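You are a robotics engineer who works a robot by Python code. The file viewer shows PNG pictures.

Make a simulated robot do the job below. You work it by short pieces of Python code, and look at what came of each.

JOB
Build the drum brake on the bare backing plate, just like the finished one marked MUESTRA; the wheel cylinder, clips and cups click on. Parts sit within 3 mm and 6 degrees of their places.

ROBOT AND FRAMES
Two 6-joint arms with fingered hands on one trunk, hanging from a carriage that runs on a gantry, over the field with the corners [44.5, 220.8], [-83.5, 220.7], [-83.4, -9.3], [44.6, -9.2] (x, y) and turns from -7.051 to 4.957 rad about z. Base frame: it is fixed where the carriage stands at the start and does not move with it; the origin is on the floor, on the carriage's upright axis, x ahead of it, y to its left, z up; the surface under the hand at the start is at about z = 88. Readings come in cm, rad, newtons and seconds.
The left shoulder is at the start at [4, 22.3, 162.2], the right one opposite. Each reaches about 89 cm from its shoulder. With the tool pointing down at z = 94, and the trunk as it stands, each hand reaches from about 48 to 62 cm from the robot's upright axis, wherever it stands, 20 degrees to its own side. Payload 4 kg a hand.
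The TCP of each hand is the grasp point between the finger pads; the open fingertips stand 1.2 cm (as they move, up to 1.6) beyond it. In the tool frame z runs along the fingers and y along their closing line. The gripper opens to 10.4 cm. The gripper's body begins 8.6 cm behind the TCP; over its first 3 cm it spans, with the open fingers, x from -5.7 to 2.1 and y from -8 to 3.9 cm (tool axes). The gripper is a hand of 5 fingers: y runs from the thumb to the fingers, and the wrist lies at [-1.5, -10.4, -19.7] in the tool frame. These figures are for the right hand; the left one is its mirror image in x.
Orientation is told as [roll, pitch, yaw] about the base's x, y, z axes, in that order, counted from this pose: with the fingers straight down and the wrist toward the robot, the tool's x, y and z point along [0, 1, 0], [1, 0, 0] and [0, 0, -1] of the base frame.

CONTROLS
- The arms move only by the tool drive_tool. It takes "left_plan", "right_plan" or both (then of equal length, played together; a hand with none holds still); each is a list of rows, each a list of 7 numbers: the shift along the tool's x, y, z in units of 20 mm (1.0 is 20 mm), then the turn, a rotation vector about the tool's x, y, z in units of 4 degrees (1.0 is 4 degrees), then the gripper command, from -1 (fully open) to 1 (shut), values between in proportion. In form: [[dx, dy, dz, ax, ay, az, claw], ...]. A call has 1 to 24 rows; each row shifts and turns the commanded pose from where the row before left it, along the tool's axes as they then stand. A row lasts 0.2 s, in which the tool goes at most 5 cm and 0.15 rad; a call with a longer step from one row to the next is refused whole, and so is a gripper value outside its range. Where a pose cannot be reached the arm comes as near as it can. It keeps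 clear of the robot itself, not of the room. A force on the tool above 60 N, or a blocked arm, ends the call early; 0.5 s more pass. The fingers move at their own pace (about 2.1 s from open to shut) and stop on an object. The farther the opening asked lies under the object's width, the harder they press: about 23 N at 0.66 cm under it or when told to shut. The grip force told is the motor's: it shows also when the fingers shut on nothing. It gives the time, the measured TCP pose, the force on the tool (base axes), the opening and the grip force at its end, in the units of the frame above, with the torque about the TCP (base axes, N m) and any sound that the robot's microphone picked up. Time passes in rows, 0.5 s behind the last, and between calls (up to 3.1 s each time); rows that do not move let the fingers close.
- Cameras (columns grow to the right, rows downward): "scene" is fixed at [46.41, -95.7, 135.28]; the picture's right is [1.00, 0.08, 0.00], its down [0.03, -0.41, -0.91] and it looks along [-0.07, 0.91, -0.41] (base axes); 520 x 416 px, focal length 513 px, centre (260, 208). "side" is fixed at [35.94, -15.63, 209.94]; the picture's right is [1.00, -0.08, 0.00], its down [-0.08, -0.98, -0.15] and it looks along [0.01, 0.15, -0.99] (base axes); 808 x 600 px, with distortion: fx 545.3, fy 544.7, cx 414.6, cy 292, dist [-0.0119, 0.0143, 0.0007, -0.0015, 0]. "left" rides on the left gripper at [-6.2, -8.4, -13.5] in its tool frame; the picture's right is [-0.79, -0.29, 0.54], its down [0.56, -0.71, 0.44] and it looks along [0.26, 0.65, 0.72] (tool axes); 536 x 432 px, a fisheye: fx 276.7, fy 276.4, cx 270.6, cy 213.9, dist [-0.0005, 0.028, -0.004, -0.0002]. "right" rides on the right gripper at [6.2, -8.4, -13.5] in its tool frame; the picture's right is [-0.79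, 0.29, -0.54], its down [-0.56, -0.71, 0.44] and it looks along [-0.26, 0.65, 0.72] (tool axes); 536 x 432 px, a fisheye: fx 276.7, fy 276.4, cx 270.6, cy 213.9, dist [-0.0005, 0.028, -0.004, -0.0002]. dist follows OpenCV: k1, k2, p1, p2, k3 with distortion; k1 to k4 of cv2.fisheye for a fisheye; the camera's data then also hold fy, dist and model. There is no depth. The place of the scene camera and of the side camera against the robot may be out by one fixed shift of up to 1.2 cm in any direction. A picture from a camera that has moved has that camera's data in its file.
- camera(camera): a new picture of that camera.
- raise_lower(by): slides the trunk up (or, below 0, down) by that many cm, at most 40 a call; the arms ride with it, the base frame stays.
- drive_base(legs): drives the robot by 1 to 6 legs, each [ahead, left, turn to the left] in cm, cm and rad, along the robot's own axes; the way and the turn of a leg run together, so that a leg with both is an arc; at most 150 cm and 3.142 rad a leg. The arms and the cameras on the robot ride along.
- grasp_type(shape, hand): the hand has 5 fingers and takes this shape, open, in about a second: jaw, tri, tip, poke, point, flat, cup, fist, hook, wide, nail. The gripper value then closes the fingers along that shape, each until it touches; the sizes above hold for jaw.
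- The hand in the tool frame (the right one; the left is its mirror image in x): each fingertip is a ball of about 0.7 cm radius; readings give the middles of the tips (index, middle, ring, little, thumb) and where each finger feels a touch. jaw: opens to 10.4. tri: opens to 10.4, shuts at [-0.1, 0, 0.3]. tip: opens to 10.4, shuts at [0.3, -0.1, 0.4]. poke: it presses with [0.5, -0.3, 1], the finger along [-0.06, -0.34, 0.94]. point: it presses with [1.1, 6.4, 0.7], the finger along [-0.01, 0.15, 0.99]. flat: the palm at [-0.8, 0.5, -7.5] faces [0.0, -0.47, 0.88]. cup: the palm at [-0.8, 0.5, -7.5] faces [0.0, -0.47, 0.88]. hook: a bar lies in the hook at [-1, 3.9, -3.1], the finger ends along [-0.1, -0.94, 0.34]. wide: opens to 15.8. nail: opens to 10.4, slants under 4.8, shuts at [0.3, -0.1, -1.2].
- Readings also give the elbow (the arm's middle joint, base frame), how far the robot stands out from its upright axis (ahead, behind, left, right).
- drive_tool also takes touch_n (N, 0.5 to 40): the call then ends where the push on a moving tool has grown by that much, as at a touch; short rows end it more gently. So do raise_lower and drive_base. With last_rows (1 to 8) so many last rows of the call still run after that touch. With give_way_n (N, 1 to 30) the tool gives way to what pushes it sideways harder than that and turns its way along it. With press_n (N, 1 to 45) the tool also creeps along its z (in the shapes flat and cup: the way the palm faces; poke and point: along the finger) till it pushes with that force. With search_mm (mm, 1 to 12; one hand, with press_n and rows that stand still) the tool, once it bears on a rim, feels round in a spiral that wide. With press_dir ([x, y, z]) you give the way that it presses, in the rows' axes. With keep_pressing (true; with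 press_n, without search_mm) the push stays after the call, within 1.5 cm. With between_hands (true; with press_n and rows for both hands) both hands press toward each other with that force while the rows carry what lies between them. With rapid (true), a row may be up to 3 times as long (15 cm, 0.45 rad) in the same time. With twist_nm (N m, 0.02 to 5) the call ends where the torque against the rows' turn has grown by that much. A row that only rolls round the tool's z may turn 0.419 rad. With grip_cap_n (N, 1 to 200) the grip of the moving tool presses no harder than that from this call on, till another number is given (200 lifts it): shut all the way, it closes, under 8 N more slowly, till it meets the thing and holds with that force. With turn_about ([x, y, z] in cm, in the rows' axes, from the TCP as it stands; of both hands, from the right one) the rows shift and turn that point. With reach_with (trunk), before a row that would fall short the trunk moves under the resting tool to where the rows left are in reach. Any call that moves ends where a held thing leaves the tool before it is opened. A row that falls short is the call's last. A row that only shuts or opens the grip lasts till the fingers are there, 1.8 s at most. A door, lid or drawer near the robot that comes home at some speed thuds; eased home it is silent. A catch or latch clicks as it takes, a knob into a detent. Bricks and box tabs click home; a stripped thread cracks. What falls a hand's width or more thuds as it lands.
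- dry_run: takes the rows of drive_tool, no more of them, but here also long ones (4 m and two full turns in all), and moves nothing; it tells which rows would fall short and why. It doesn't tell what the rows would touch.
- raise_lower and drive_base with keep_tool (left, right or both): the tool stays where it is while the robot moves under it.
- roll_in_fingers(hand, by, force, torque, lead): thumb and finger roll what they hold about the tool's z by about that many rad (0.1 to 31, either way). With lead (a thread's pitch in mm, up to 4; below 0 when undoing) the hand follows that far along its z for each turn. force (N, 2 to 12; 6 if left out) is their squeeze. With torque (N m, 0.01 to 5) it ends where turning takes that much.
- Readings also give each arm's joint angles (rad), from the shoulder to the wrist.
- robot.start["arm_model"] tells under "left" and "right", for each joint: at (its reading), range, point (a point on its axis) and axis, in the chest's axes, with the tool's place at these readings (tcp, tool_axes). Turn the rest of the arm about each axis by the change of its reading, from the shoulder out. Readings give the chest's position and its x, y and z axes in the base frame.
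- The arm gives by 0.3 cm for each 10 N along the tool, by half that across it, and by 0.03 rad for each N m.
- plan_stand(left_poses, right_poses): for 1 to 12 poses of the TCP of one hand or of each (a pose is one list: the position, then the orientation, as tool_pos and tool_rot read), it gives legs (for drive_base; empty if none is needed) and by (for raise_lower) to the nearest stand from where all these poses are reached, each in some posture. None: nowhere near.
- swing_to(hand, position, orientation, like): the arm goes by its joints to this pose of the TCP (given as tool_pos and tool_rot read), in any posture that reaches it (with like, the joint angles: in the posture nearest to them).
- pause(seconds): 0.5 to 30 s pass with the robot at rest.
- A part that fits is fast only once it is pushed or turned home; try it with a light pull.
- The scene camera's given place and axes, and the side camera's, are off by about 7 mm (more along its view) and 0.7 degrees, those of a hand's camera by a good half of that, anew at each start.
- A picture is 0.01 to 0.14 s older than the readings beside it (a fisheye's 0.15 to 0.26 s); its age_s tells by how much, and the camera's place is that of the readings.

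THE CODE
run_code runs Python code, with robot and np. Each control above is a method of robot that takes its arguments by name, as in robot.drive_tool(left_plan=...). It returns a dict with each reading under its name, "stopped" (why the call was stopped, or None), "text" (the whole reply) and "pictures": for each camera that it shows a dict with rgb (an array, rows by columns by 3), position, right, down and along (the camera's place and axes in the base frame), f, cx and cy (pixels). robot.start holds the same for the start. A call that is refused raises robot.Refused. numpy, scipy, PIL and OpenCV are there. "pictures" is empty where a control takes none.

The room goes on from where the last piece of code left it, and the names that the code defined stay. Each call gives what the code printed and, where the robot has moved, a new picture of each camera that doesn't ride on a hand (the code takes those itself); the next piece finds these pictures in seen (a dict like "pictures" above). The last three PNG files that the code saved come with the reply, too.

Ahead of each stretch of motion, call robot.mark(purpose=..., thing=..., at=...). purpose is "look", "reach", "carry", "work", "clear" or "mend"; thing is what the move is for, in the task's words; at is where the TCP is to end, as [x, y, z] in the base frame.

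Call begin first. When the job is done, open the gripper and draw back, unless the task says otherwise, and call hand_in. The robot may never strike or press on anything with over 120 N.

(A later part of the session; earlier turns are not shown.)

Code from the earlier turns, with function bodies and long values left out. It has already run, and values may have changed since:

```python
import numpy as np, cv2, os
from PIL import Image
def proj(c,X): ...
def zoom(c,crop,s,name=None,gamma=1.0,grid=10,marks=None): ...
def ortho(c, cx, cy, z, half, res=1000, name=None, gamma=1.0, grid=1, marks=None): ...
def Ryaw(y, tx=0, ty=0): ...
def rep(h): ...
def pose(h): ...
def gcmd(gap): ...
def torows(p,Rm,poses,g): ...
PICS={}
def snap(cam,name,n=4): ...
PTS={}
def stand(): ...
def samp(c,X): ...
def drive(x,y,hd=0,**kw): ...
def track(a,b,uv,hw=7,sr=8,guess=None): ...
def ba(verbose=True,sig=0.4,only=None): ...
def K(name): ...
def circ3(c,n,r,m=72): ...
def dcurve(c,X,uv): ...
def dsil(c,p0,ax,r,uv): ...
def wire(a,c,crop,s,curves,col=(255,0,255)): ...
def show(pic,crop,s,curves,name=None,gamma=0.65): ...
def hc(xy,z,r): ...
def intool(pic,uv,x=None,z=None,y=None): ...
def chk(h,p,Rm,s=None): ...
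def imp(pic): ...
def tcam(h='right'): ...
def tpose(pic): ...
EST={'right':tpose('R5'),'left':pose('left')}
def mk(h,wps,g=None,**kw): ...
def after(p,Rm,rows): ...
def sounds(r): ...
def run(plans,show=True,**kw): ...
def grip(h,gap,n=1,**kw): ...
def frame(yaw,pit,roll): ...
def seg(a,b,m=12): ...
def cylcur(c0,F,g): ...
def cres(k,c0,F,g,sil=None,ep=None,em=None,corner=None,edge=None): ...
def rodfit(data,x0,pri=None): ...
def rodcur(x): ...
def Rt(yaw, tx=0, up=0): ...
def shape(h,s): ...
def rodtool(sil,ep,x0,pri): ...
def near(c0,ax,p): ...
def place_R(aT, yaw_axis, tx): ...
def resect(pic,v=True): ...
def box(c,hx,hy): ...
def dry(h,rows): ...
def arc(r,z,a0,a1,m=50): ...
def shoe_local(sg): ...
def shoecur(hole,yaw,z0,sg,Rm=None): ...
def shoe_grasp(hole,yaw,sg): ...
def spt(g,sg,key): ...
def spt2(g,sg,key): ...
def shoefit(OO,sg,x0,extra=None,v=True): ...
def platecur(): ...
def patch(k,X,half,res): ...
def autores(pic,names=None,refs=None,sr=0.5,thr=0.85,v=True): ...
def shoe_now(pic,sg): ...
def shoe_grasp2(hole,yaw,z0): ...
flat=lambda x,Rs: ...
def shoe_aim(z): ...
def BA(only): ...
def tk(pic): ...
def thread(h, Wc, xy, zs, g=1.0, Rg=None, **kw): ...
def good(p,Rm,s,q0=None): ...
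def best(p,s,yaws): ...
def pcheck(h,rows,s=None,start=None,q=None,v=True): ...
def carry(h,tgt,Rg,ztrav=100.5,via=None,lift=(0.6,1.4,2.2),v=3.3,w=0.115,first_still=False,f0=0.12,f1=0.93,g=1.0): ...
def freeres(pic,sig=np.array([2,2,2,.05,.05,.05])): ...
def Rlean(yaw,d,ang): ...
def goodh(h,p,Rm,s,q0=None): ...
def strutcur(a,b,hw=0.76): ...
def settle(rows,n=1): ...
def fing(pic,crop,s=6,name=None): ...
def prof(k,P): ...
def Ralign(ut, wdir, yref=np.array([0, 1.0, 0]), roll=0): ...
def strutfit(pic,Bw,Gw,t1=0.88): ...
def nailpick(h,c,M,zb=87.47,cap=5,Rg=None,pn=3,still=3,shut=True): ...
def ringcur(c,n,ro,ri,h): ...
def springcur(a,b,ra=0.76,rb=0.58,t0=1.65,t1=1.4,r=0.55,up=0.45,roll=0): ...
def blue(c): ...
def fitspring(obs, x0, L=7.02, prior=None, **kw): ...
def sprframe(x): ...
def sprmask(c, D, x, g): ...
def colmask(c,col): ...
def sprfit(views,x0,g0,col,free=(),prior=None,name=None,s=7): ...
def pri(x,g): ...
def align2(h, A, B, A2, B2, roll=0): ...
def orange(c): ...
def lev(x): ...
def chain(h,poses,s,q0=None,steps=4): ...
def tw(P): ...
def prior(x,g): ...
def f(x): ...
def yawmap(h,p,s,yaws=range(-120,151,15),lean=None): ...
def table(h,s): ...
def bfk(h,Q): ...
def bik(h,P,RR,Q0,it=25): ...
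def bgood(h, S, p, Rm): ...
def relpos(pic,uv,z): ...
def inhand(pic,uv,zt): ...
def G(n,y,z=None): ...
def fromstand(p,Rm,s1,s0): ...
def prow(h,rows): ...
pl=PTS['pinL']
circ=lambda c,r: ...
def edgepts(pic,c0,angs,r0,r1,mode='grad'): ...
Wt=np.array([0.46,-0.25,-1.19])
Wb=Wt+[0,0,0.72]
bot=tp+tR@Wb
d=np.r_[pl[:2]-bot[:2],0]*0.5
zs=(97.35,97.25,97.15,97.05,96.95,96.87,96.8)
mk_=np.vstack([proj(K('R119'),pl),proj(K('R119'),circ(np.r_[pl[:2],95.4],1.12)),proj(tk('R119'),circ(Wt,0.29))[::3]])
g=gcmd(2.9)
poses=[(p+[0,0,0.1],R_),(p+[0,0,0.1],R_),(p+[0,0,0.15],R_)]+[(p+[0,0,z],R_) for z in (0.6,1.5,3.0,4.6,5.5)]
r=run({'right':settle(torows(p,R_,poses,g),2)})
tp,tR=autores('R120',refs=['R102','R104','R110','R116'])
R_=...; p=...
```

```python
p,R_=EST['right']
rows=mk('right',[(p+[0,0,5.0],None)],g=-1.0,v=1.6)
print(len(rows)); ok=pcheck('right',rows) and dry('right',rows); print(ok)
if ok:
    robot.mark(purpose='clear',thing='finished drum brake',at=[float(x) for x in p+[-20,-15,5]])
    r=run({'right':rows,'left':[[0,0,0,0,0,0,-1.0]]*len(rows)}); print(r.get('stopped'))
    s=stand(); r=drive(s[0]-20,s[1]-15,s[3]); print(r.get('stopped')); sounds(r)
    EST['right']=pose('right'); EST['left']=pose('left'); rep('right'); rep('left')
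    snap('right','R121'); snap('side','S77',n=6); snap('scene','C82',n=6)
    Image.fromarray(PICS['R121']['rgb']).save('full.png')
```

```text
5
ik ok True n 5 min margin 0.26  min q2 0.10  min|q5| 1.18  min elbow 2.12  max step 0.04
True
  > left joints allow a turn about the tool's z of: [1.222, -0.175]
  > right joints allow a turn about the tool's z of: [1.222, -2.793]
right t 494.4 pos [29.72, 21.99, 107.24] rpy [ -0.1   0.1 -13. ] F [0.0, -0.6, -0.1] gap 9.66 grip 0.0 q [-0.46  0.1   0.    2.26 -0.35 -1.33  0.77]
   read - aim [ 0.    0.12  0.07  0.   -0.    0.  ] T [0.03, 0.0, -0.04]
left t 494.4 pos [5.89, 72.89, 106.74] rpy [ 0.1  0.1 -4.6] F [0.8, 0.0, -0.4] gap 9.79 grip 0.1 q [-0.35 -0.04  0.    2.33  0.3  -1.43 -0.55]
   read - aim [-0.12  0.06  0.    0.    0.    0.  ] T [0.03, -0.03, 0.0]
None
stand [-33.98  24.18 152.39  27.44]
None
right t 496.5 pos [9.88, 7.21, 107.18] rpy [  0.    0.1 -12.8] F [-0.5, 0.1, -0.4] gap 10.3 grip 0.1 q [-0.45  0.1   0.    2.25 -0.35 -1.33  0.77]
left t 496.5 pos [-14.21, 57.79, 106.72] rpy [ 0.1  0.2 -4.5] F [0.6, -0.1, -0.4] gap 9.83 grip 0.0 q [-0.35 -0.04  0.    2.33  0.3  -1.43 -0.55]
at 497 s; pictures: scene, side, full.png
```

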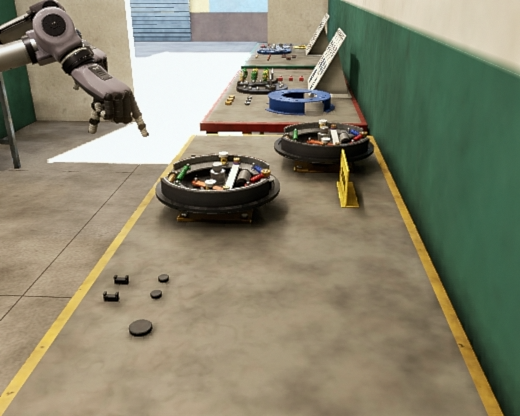

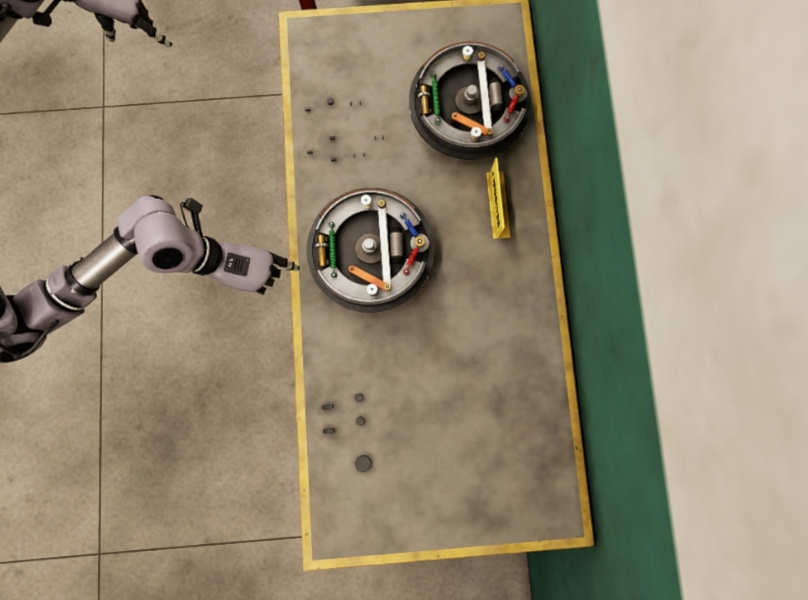

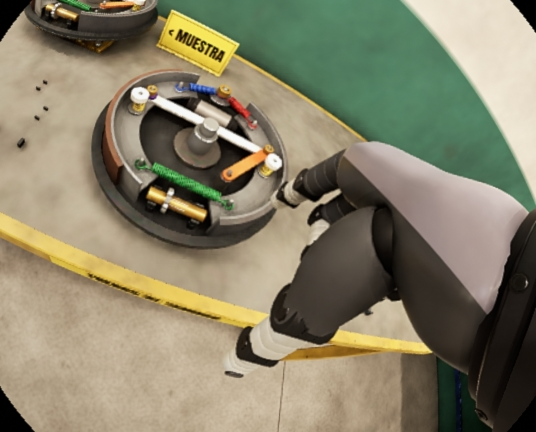

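```python
k=K('S77')
a=patch(k,np.array([29.56,12.69,95.6]),16,640); b=patch(k,np.array([54.57,45.79,95.6]),16,640)
print(a.shape,a.dtype,a.max())
Image.fromarray(np.clip(np.hstack([a,b]),0,255).astype(np.uint8)).save('cmp.png')
zoom(PICS['R121'],(85,55,305,255),5,'z.png',grid=0)
c1=zoom(PICS['C82'],(150,140,290,230),6,None,grid=0); c2=zoom(PICS['C82'],(270,110,382,182),7.5,None,grid=0)
Image.fromarray(np.hstack([c1,c2])).save('sc.png')
```

```text
(640, 640, 3) float32 256.61438
at 497 s; pictures: cmp.png, z.png, sc.png
```

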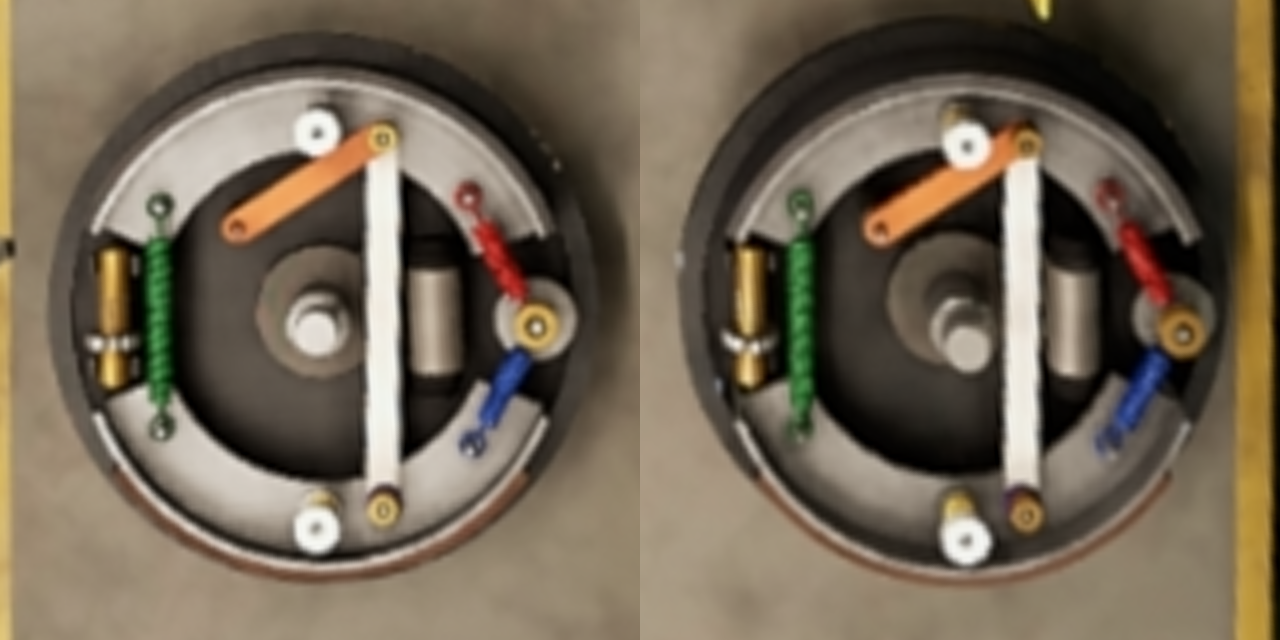

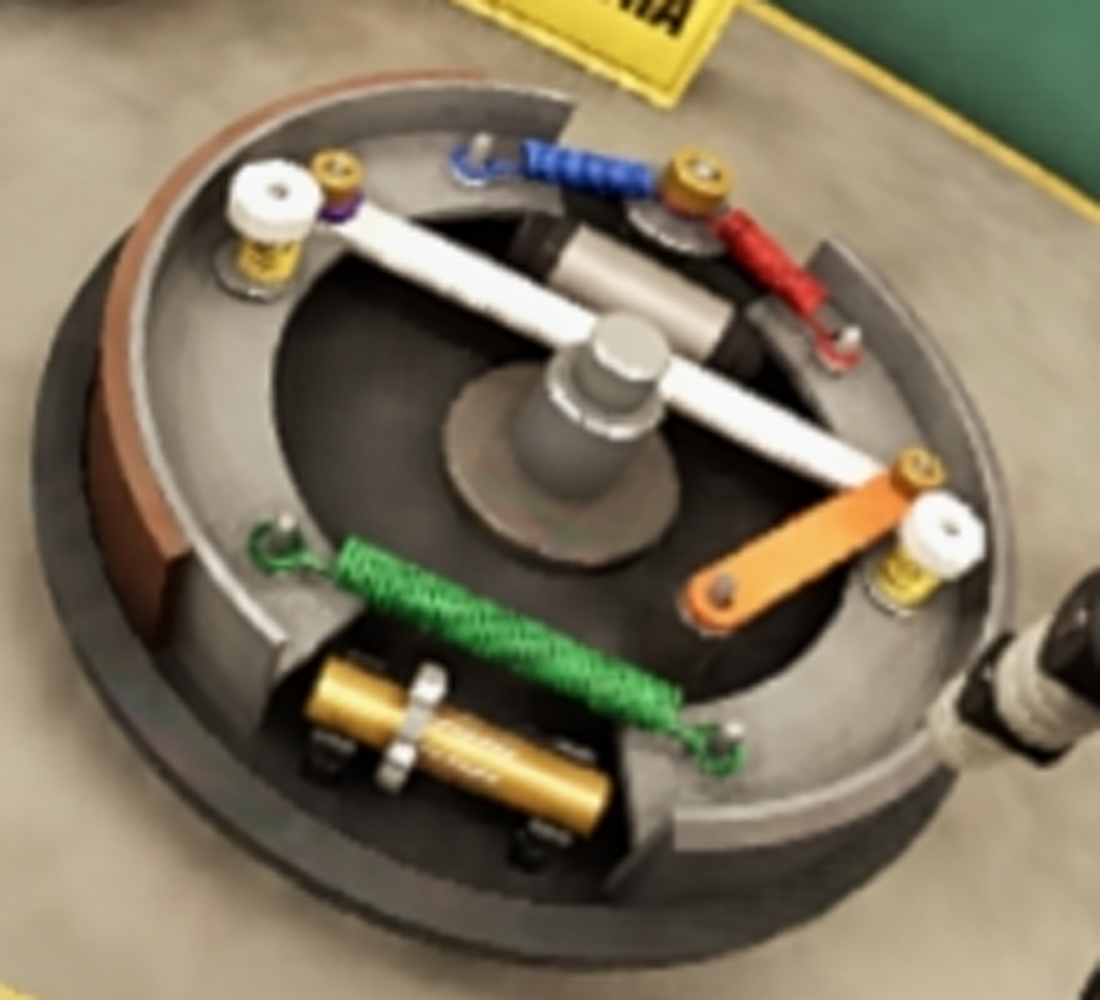

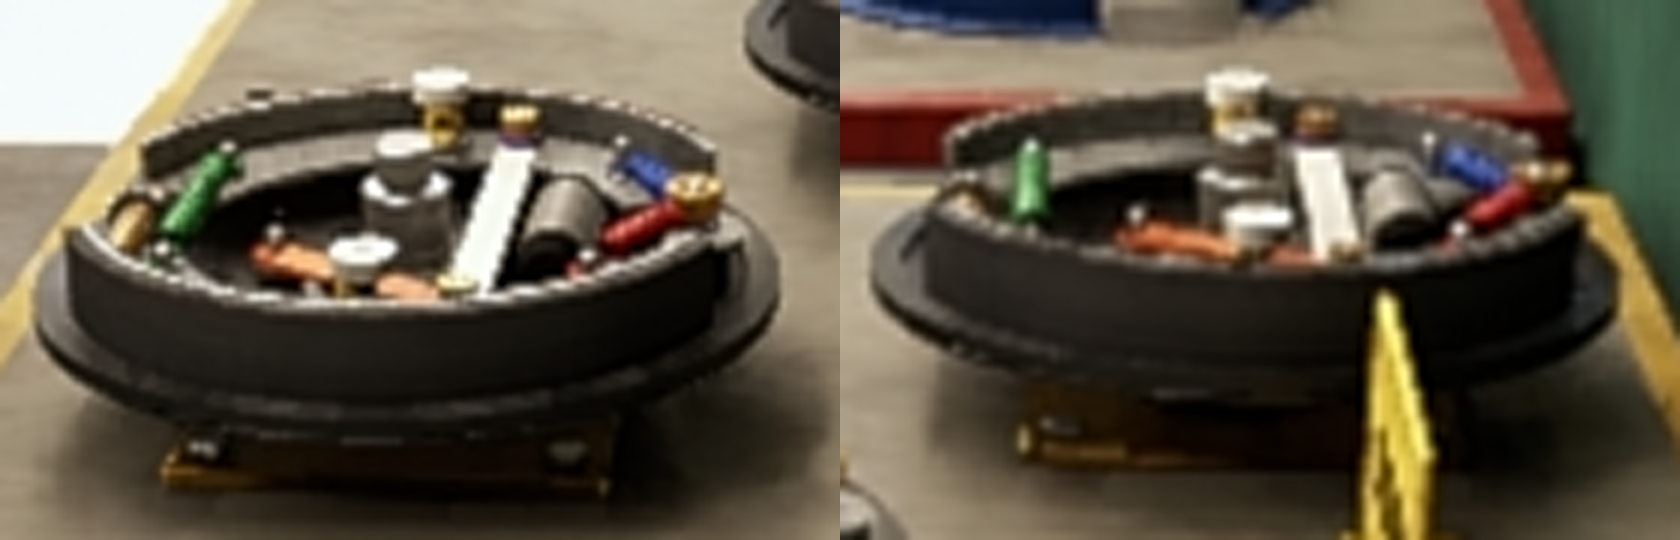

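```python
s0=robot.start['pictures']['side']['rgb']; s1=PICS['S77']['rgb']
A=cv2.resize(np.ascontiguousarray(s0[0:580,270:600]),None,fx=2,fy=2,interpolation=cv2.INTER_CUBIC); B=cv2.resize(np.ascontiguousarray(s1[0:580,270:600]),None,fx=2,fy=2,interpolation=cv2.INTER_CUBIC)
Image.fromarray(np.hstack([A,B])).save('bench.png')
tp,tR=autores('R121')
print({n:np.round(PTS[n],2).tolist() for n in PTS if 'cup' in n or 'pin' in n})
ims=[]
for pic,half in (('R120',2.2),('R121',2.2),('S77',2.2)):
    X=np.r_[pl[:2],97.82]; uv=proj(K(pic),X)[0]; 
    w={'R120':28,'R121':16,'S77':11}[pic]; x0,y0=int(uv[0])-w,int(uv[1])-w
    ims.append(cv2.resize(zoom(PICS[pic],(x0,y0,x0+2*w,y0+2*w),int(round(500/(2*w))),None,grid=0,marks=proj(K(pic),circ(X,1.14))),(500,500)))
Image.fromarray(np.hstack(ims)).save('z.png')
```

```text
R121 landmarks found: ['rd_top']
{'spindle': [29.53, 12.66, 98.39], 'pinL': [29.53, 22.41, 97.97], 'pinR': [29.55, 2.98, 97.97], 'cupA': [45.79, -0.03, 88.67], 's_cupR': [54.51, 36.06, 97.94], 's_cupL': [54.45, 55.42, 98.0], 's_spindle': [54.57, 45.79, 98.28], 'cupB': [45.53, -14.55, 88.67]}
at 497 s; pictures: bench.png, z.png
```

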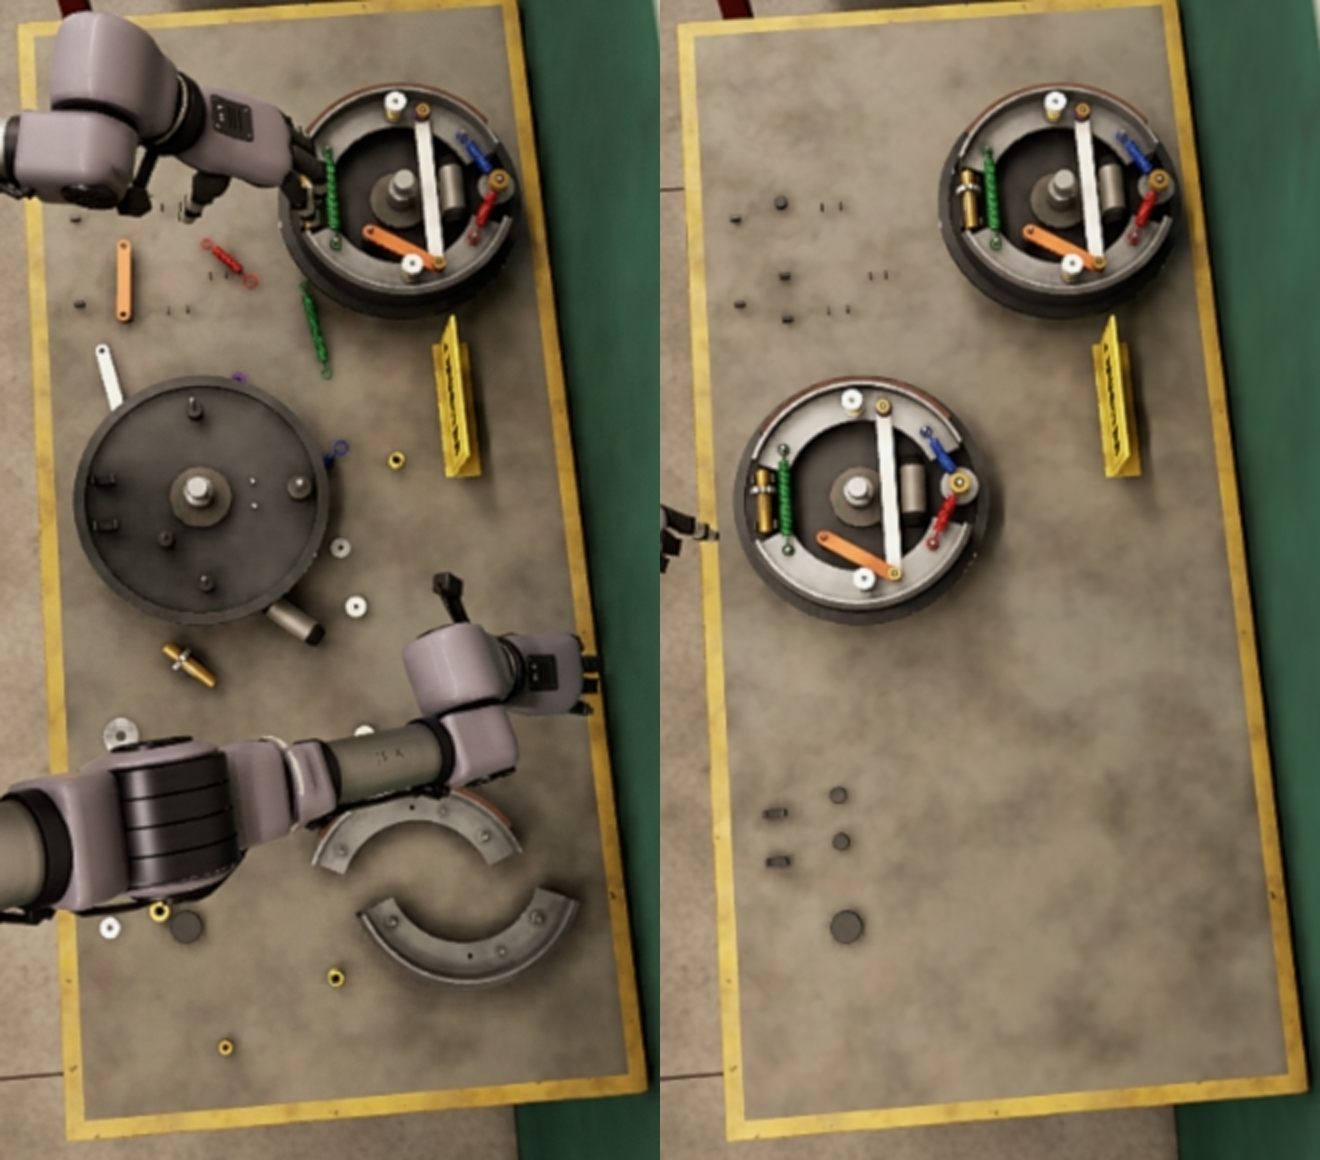

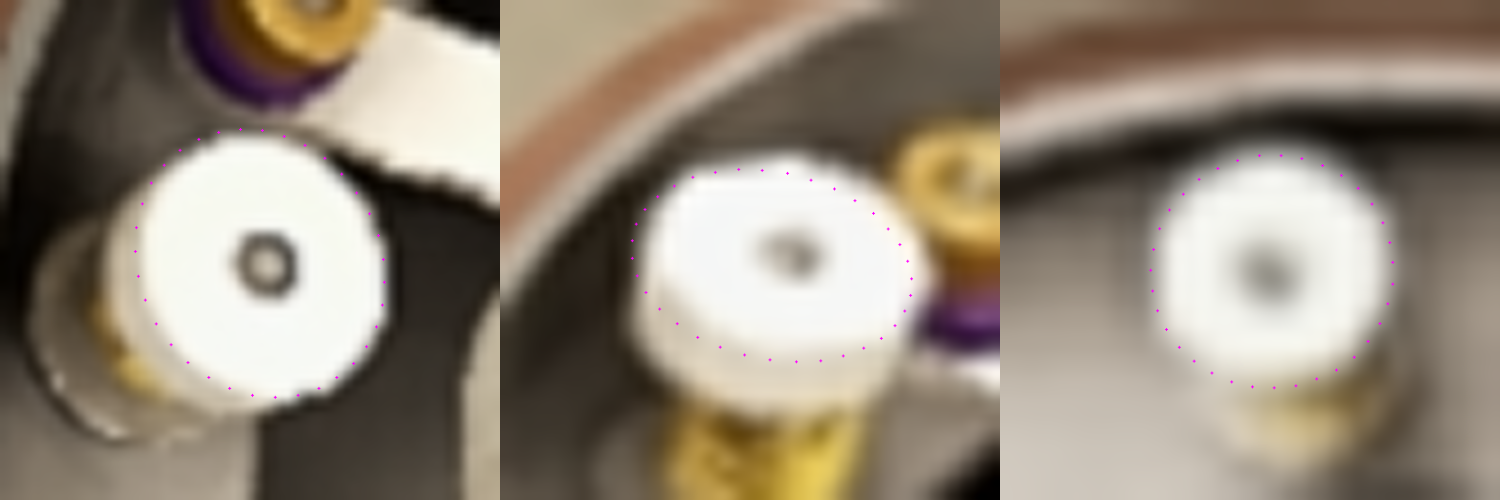

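```python
k=K('S77'); out=[]
for (dx,dy,z) in ((5.8,0,94.3),(-10.2,0,94.3)):
    row=[]
    for c0 in ((29.55,12.69),(54.53,45.76)):
        a=ortho(k,c0[0]+dx,c0[1]+dy,z,5,res=450,grid=0,gamma=0.7)
        for t in range(0,451,45):
            cv2.line(a,(t,0),(t,450),(0,255,255),1) if t==225 else cv2.line(a,(t,220),(t,230),(0,255,255),1)
            cv2.line(a,(0,t),(450,t),(0,255,255),1) if t==225 else cv2.line(a,(220,t),(230,t),(0,255,255),1)
        row.append(a)
    out.append(np.hstack(row))
Image.fromarray(np.vstack(out)).save('z.png')
```

```text
at 497 s; pictures: z.png
```

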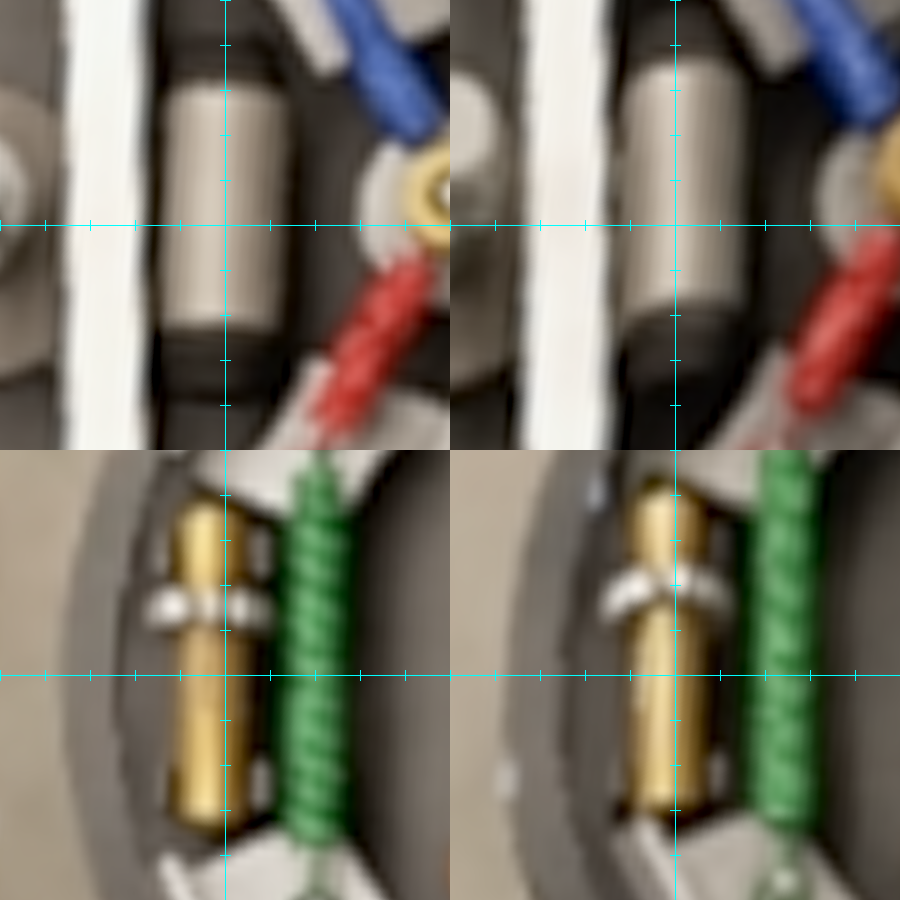

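Request:
hand_in()

```text
Handed in.
```

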